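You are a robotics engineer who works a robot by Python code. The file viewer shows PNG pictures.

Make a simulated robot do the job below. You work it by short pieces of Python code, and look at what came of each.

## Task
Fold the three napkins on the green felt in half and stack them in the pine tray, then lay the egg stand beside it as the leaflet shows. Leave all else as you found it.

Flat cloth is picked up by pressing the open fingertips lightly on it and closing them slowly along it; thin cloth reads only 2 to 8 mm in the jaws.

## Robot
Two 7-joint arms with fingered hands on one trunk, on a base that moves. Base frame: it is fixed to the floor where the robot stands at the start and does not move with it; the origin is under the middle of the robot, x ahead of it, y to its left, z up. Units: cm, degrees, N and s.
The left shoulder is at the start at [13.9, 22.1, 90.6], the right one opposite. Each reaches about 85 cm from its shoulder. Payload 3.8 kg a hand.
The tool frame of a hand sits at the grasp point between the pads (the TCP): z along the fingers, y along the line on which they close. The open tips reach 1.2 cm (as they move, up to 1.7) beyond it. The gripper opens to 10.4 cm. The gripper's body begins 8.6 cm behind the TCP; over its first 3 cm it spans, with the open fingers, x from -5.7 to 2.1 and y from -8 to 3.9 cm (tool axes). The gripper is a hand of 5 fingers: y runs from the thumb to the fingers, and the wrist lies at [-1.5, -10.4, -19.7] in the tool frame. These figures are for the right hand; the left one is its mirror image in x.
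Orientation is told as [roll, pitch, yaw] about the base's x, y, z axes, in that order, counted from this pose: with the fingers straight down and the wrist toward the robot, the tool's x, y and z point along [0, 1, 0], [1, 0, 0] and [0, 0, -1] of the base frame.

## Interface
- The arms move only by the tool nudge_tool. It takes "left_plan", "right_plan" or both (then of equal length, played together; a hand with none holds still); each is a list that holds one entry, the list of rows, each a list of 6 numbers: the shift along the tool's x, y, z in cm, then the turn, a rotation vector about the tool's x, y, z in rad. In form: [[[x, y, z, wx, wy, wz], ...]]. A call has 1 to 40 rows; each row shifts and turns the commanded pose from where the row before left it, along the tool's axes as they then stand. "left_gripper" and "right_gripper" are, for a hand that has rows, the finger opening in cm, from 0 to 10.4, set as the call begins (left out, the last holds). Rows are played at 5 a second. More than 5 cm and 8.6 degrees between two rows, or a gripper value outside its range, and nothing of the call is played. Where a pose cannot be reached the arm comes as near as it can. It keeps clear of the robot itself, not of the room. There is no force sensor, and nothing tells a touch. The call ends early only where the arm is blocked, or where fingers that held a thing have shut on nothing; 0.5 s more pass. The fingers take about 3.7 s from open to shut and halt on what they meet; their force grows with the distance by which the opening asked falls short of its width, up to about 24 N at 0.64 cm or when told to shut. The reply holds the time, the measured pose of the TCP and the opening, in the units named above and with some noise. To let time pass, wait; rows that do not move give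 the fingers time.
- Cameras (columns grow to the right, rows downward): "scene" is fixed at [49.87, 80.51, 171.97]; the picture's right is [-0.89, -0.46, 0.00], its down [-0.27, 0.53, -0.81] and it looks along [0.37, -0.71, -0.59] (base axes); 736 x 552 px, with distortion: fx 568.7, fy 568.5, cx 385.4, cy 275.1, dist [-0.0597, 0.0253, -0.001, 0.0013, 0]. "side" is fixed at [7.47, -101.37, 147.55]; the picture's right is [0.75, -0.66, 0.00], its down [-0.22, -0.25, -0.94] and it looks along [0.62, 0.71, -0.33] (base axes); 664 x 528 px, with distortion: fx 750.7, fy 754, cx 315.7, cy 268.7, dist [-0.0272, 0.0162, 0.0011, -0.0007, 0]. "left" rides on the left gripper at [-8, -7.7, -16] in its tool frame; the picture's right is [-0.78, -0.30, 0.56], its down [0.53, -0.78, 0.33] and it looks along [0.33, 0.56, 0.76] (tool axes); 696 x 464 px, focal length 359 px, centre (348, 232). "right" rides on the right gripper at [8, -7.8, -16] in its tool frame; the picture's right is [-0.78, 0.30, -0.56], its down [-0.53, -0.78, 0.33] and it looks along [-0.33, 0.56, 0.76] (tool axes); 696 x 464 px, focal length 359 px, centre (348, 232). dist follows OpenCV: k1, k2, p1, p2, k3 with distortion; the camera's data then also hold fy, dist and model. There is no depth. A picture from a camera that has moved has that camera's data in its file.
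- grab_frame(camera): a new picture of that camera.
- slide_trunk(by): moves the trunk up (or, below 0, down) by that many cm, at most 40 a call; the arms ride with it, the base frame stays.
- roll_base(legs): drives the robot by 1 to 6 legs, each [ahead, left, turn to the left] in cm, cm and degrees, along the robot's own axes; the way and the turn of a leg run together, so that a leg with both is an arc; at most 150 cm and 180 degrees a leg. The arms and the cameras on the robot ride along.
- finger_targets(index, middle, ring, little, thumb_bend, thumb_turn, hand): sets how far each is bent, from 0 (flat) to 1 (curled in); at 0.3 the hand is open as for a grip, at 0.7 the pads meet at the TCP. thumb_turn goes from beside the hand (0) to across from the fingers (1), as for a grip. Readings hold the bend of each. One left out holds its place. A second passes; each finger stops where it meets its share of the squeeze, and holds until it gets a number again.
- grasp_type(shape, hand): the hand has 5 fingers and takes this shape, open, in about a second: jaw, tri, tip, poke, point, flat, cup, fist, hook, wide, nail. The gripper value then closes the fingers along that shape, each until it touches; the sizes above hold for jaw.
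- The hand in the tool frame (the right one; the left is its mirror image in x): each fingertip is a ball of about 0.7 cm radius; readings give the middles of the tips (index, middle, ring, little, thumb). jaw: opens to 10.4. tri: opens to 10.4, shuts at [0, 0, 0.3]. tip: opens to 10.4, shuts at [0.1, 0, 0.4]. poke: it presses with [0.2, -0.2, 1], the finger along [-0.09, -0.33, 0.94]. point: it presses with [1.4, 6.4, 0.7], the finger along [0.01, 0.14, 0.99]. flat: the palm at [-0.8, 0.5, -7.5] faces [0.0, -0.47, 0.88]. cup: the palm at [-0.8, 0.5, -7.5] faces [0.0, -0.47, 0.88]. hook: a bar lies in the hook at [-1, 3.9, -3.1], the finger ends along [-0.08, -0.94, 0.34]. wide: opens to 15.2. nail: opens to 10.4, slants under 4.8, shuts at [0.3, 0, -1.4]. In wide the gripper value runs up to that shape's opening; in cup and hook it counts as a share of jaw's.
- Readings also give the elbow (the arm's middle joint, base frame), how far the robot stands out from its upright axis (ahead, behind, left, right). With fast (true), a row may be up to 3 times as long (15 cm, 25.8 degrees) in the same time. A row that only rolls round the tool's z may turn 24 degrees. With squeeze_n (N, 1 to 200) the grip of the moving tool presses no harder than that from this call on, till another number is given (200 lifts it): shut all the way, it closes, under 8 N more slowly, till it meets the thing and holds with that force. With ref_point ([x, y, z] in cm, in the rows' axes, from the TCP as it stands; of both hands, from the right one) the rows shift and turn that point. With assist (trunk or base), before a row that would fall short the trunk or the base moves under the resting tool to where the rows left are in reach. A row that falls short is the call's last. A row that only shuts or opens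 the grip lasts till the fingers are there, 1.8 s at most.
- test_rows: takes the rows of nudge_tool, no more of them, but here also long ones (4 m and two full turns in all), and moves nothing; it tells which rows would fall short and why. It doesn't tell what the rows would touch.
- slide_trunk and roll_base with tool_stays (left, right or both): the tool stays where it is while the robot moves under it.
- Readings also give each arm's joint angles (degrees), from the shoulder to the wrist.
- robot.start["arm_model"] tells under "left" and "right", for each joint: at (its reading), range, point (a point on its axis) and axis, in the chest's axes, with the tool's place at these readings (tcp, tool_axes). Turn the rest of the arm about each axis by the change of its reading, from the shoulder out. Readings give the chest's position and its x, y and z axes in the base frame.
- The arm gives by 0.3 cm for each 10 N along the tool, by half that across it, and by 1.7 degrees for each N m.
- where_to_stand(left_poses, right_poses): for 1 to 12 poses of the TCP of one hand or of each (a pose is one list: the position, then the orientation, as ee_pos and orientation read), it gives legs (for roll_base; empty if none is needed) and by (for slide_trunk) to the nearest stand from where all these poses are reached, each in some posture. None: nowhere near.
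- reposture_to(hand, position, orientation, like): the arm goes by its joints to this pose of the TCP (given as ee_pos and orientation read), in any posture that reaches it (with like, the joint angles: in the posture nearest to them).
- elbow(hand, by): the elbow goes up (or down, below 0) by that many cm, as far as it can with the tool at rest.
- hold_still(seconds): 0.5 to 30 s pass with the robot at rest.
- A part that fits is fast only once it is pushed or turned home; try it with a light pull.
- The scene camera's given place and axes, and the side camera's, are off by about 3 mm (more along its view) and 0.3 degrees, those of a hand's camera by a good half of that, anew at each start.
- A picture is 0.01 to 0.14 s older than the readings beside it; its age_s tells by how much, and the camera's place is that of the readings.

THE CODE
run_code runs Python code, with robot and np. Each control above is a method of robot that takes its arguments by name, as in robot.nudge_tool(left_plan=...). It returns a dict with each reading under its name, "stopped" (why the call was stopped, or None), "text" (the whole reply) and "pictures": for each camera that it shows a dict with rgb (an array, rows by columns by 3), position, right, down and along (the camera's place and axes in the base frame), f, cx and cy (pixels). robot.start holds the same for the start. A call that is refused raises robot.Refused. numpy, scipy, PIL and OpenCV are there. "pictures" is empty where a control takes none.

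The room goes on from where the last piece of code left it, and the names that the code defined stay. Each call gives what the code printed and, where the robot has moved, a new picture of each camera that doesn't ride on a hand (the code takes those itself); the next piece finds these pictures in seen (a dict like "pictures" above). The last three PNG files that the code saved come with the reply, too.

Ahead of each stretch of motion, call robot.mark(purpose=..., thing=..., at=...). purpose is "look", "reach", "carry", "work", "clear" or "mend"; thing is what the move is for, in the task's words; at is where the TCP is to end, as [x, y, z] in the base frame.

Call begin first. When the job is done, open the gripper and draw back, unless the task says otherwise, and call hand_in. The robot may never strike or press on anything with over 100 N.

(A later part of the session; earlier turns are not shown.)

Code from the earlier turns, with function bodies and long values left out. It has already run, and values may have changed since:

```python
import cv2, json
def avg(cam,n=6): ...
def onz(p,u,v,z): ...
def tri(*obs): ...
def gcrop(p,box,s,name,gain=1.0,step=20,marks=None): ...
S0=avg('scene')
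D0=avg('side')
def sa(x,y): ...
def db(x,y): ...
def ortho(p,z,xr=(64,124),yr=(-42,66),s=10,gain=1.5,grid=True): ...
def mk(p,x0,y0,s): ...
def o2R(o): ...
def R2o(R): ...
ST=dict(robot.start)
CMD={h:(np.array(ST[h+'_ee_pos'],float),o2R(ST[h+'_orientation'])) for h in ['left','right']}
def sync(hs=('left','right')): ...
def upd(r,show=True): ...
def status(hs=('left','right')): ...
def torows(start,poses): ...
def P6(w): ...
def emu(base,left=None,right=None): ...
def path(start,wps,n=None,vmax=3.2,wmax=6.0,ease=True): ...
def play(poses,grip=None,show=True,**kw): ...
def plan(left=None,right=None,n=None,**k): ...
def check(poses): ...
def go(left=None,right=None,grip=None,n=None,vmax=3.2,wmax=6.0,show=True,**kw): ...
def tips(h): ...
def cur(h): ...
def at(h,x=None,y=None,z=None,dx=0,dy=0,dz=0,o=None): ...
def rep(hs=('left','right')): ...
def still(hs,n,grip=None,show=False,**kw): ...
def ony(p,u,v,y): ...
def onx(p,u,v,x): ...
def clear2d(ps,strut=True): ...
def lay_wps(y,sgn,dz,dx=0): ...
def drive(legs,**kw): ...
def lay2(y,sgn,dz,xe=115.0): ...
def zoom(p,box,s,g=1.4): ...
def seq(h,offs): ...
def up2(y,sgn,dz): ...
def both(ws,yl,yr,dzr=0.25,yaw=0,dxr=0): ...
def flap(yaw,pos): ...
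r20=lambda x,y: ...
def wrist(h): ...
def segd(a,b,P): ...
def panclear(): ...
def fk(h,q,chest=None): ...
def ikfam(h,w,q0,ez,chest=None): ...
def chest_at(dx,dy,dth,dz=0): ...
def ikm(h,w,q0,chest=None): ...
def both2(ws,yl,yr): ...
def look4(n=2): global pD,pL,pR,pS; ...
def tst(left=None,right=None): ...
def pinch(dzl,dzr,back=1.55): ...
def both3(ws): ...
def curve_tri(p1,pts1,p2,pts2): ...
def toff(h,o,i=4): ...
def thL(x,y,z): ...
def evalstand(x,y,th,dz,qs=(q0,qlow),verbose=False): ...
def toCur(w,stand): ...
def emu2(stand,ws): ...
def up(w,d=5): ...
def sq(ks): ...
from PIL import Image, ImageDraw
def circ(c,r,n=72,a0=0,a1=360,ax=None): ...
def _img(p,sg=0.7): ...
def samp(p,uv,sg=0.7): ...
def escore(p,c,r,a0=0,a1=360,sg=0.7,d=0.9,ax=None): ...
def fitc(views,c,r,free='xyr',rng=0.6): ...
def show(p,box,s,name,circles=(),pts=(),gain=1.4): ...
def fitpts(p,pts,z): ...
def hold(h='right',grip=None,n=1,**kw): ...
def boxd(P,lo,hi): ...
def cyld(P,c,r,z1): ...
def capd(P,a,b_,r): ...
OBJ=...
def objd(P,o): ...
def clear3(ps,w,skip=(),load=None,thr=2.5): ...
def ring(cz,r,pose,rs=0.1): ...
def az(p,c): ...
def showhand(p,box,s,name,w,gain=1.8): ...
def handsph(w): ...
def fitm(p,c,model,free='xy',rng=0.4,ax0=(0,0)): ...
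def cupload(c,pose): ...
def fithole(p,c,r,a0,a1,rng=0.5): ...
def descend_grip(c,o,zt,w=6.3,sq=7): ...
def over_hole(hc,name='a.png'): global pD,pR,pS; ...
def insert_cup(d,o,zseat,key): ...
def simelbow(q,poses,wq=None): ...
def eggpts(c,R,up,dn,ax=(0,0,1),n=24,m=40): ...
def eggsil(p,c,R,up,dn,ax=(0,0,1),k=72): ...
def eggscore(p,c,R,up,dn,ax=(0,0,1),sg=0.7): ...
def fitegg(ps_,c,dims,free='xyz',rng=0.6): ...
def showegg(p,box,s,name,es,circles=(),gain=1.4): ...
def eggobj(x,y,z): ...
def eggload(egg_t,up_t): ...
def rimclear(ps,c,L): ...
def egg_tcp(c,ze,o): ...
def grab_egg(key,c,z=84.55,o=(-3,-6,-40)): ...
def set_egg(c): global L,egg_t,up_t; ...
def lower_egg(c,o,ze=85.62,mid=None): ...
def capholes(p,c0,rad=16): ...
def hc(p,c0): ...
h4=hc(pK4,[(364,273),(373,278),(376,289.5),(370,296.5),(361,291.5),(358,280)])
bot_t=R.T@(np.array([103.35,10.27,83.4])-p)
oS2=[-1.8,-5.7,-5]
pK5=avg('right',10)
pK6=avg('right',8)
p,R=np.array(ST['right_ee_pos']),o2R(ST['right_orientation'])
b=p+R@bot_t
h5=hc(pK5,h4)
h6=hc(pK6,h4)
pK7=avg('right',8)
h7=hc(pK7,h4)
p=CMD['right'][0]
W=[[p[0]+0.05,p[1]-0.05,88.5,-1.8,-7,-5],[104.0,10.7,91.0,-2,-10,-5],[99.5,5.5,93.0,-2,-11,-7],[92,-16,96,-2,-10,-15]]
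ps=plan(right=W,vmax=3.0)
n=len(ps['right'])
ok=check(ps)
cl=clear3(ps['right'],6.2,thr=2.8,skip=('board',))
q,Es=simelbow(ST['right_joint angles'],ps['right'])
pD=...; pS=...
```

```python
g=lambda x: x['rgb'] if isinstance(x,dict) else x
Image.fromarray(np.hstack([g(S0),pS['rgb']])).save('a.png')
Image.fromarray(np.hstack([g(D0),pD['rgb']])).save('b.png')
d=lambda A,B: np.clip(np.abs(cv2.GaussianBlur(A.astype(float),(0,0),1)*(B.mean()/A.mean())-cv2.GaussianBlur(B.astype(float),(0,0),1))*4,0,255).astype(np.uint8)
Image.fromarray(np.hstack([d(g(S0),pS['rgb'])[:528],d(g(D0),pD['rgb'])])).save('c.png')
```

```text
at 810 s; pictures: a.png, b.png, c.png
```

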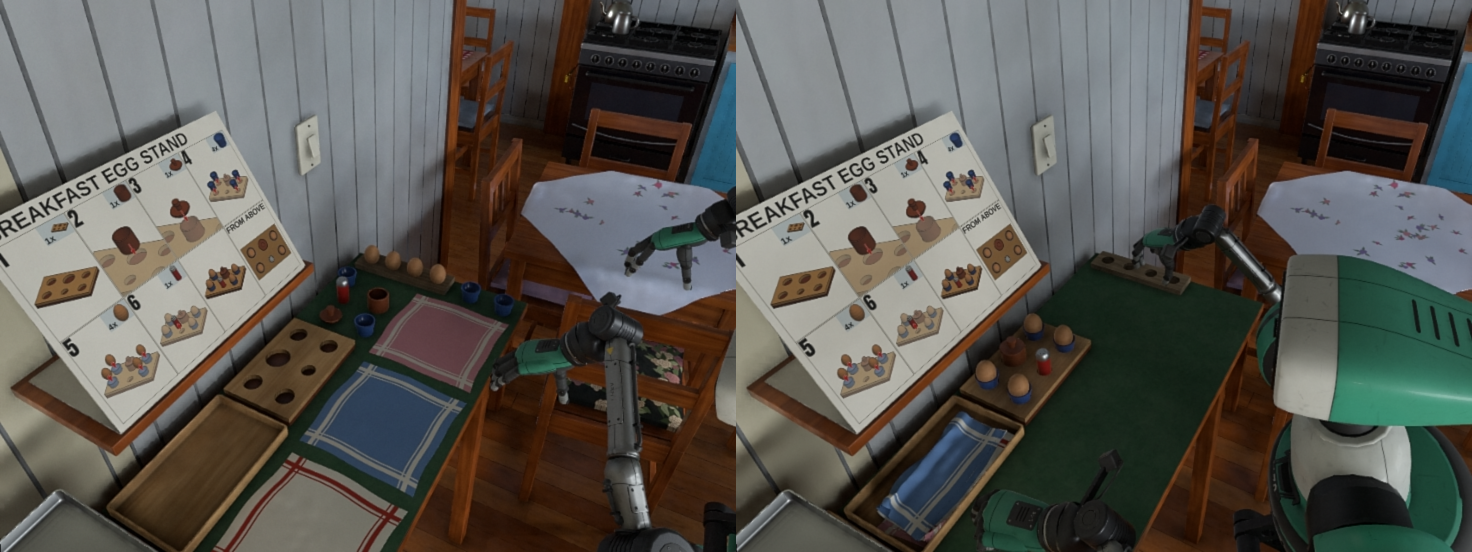

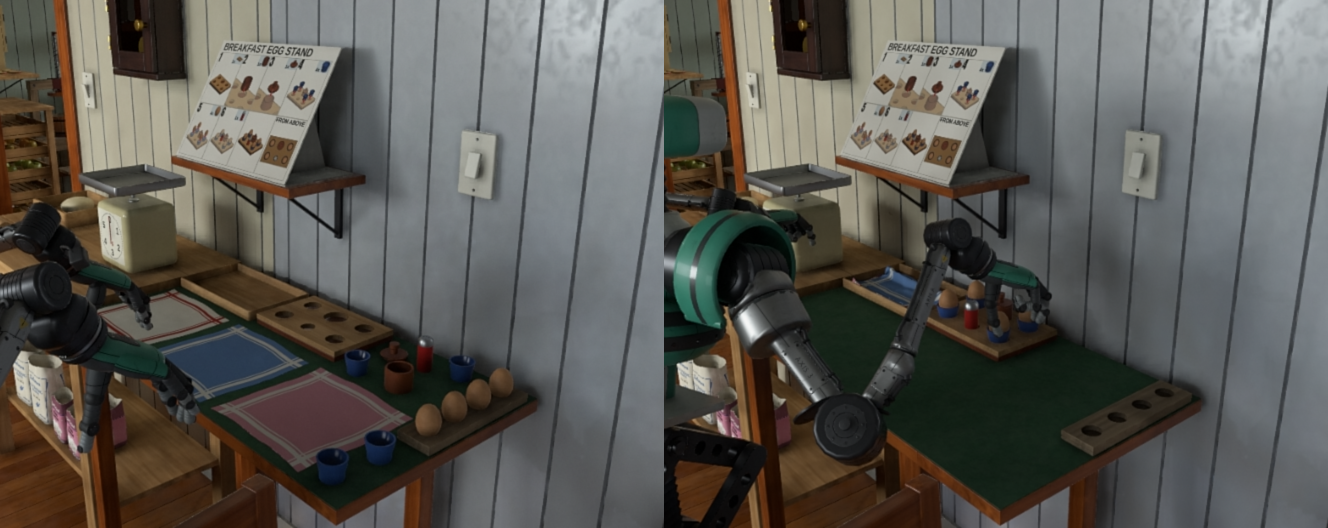

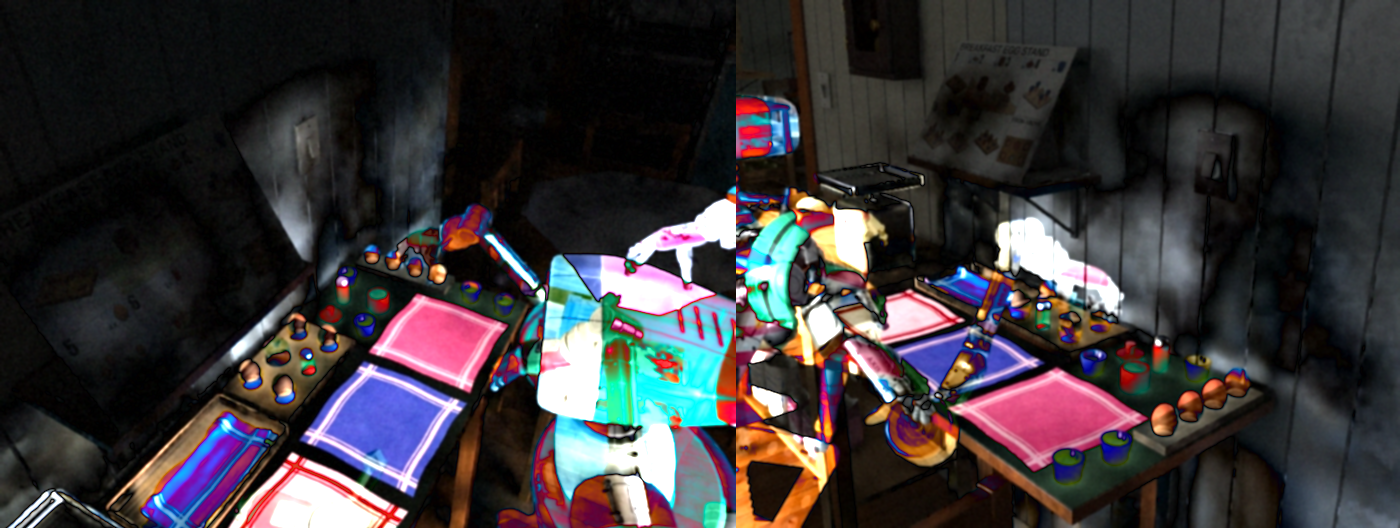

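```python
def two(A,B,box,s,name,gain=1.6):
    x0,y0,x1,y1=box
    ims=[cv2.resize(np.clip(I[y0:y1,x0:x1].astype(float)*gain,0,255).astype(np.uint8),None,fx=s,fy=s,interpolation=cv2.INTER_CUBIC) for I in (A,B)]
    Image.fromarray(np.hstack(ims)).save(name)
two(g(D0),pD['rgb'],(70,150,200,285),5,'a.png')
two(g(S0),pS['rgb'],(0,470,150,552),5,'b.png')
def shift(A,B,box,m=12):
    x0,y0,x1,y1=box; a=cv2.cvtColor(A,cv2.COLOR_RGB2GRAY); b=cv2.cvtColor(B,cv2.COLOR_RGB2GRAY)
    a=cv2.resize(a,None,fx=4,fy=4,interpolation=cv2.INTER_CUBIC); b=cv2.resize(b,None,fx=4,fy=4,interpolation=cv2.INTER_CUBIC)
    X0,Y0=max(x0-m,0),max(y0-m,0)
    r=cv2.matchTemplate(b[4*Y0:4*(y1+m),4*X0:4*(x1+m)],a[4*y0:4*y1,4*x0:4*x1],cv2.TM_CCOEFF_NORMED); v,u=np.unravel_index(r.argmax(),r.shape)
    return u/4+X0-x0,v/4+Y0-y0,round(float(r.max()),2)
print('pan right',shift(g(D0),pD['rgb'],(165,165,195,195)),'pan left',shift(g(D0),pD['rgb'],(76,165,105,186)),'body',shift(g(D0),pD['rgb'],(155,240,185,275)))
print('pan scene',shift(g(S0),pS['rgb'],(35,482,80,515)))
print('rack',shift(g(D0),pD['rgb'],(415,438,450,460)),'board',shift(g(S0),pS['rgb'],(280,405,305,428)),'leaflet',shift(g(S0),pS['rgb'],(150,130,250,220)))
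print(onz(pS,55,490,104),onz(pS,55+shift(g(S0),pS['rgb'],(35,482,80,515))[0],490+shift(g(S0),pS['rgb'],(35,482,80,515))[1],104))
```

```text
pan right (np.float64(0.25), np.float64(-0.5), 0.95) pan left (np.float64(0.25), np.float64(-0.5), 0.98) body (np.float64(1.0), np.float64(-0.75), 0.98)
pan scene (np.float64(-7.5), np.float64(0.25), 0.93)
rack (np.float64(-0.25), np.float64(0.0), 0.92) board (np.float64(0.5), np.float64(-0.25), 0.94) leaflet (np.float64(0.0), np.float64(0.0), 1.0)
[109.62  62.86 104.  ] [110.5   63.39 104.  ]
at 810 s; pictures: a.png, b.png
```

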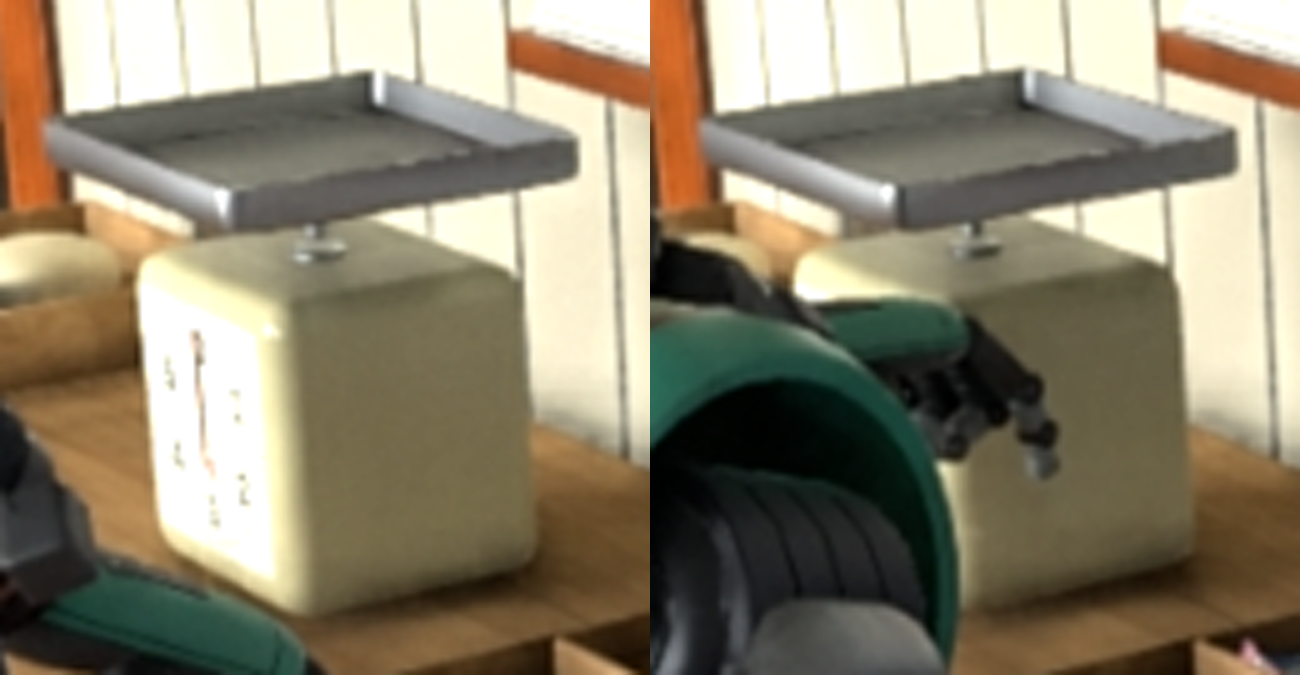

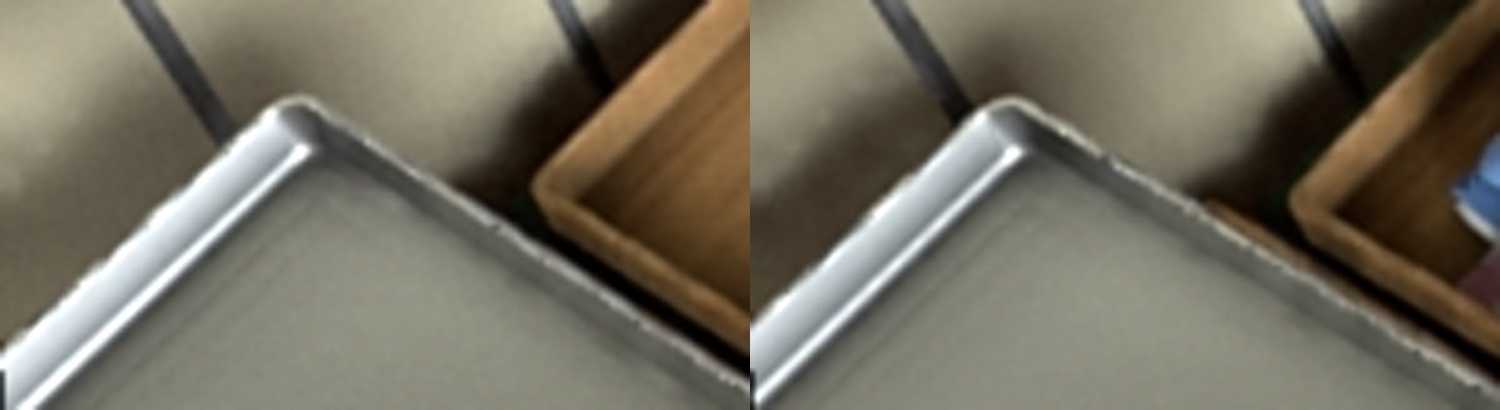

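Request:
hand_in()

```text
Handed in.
```

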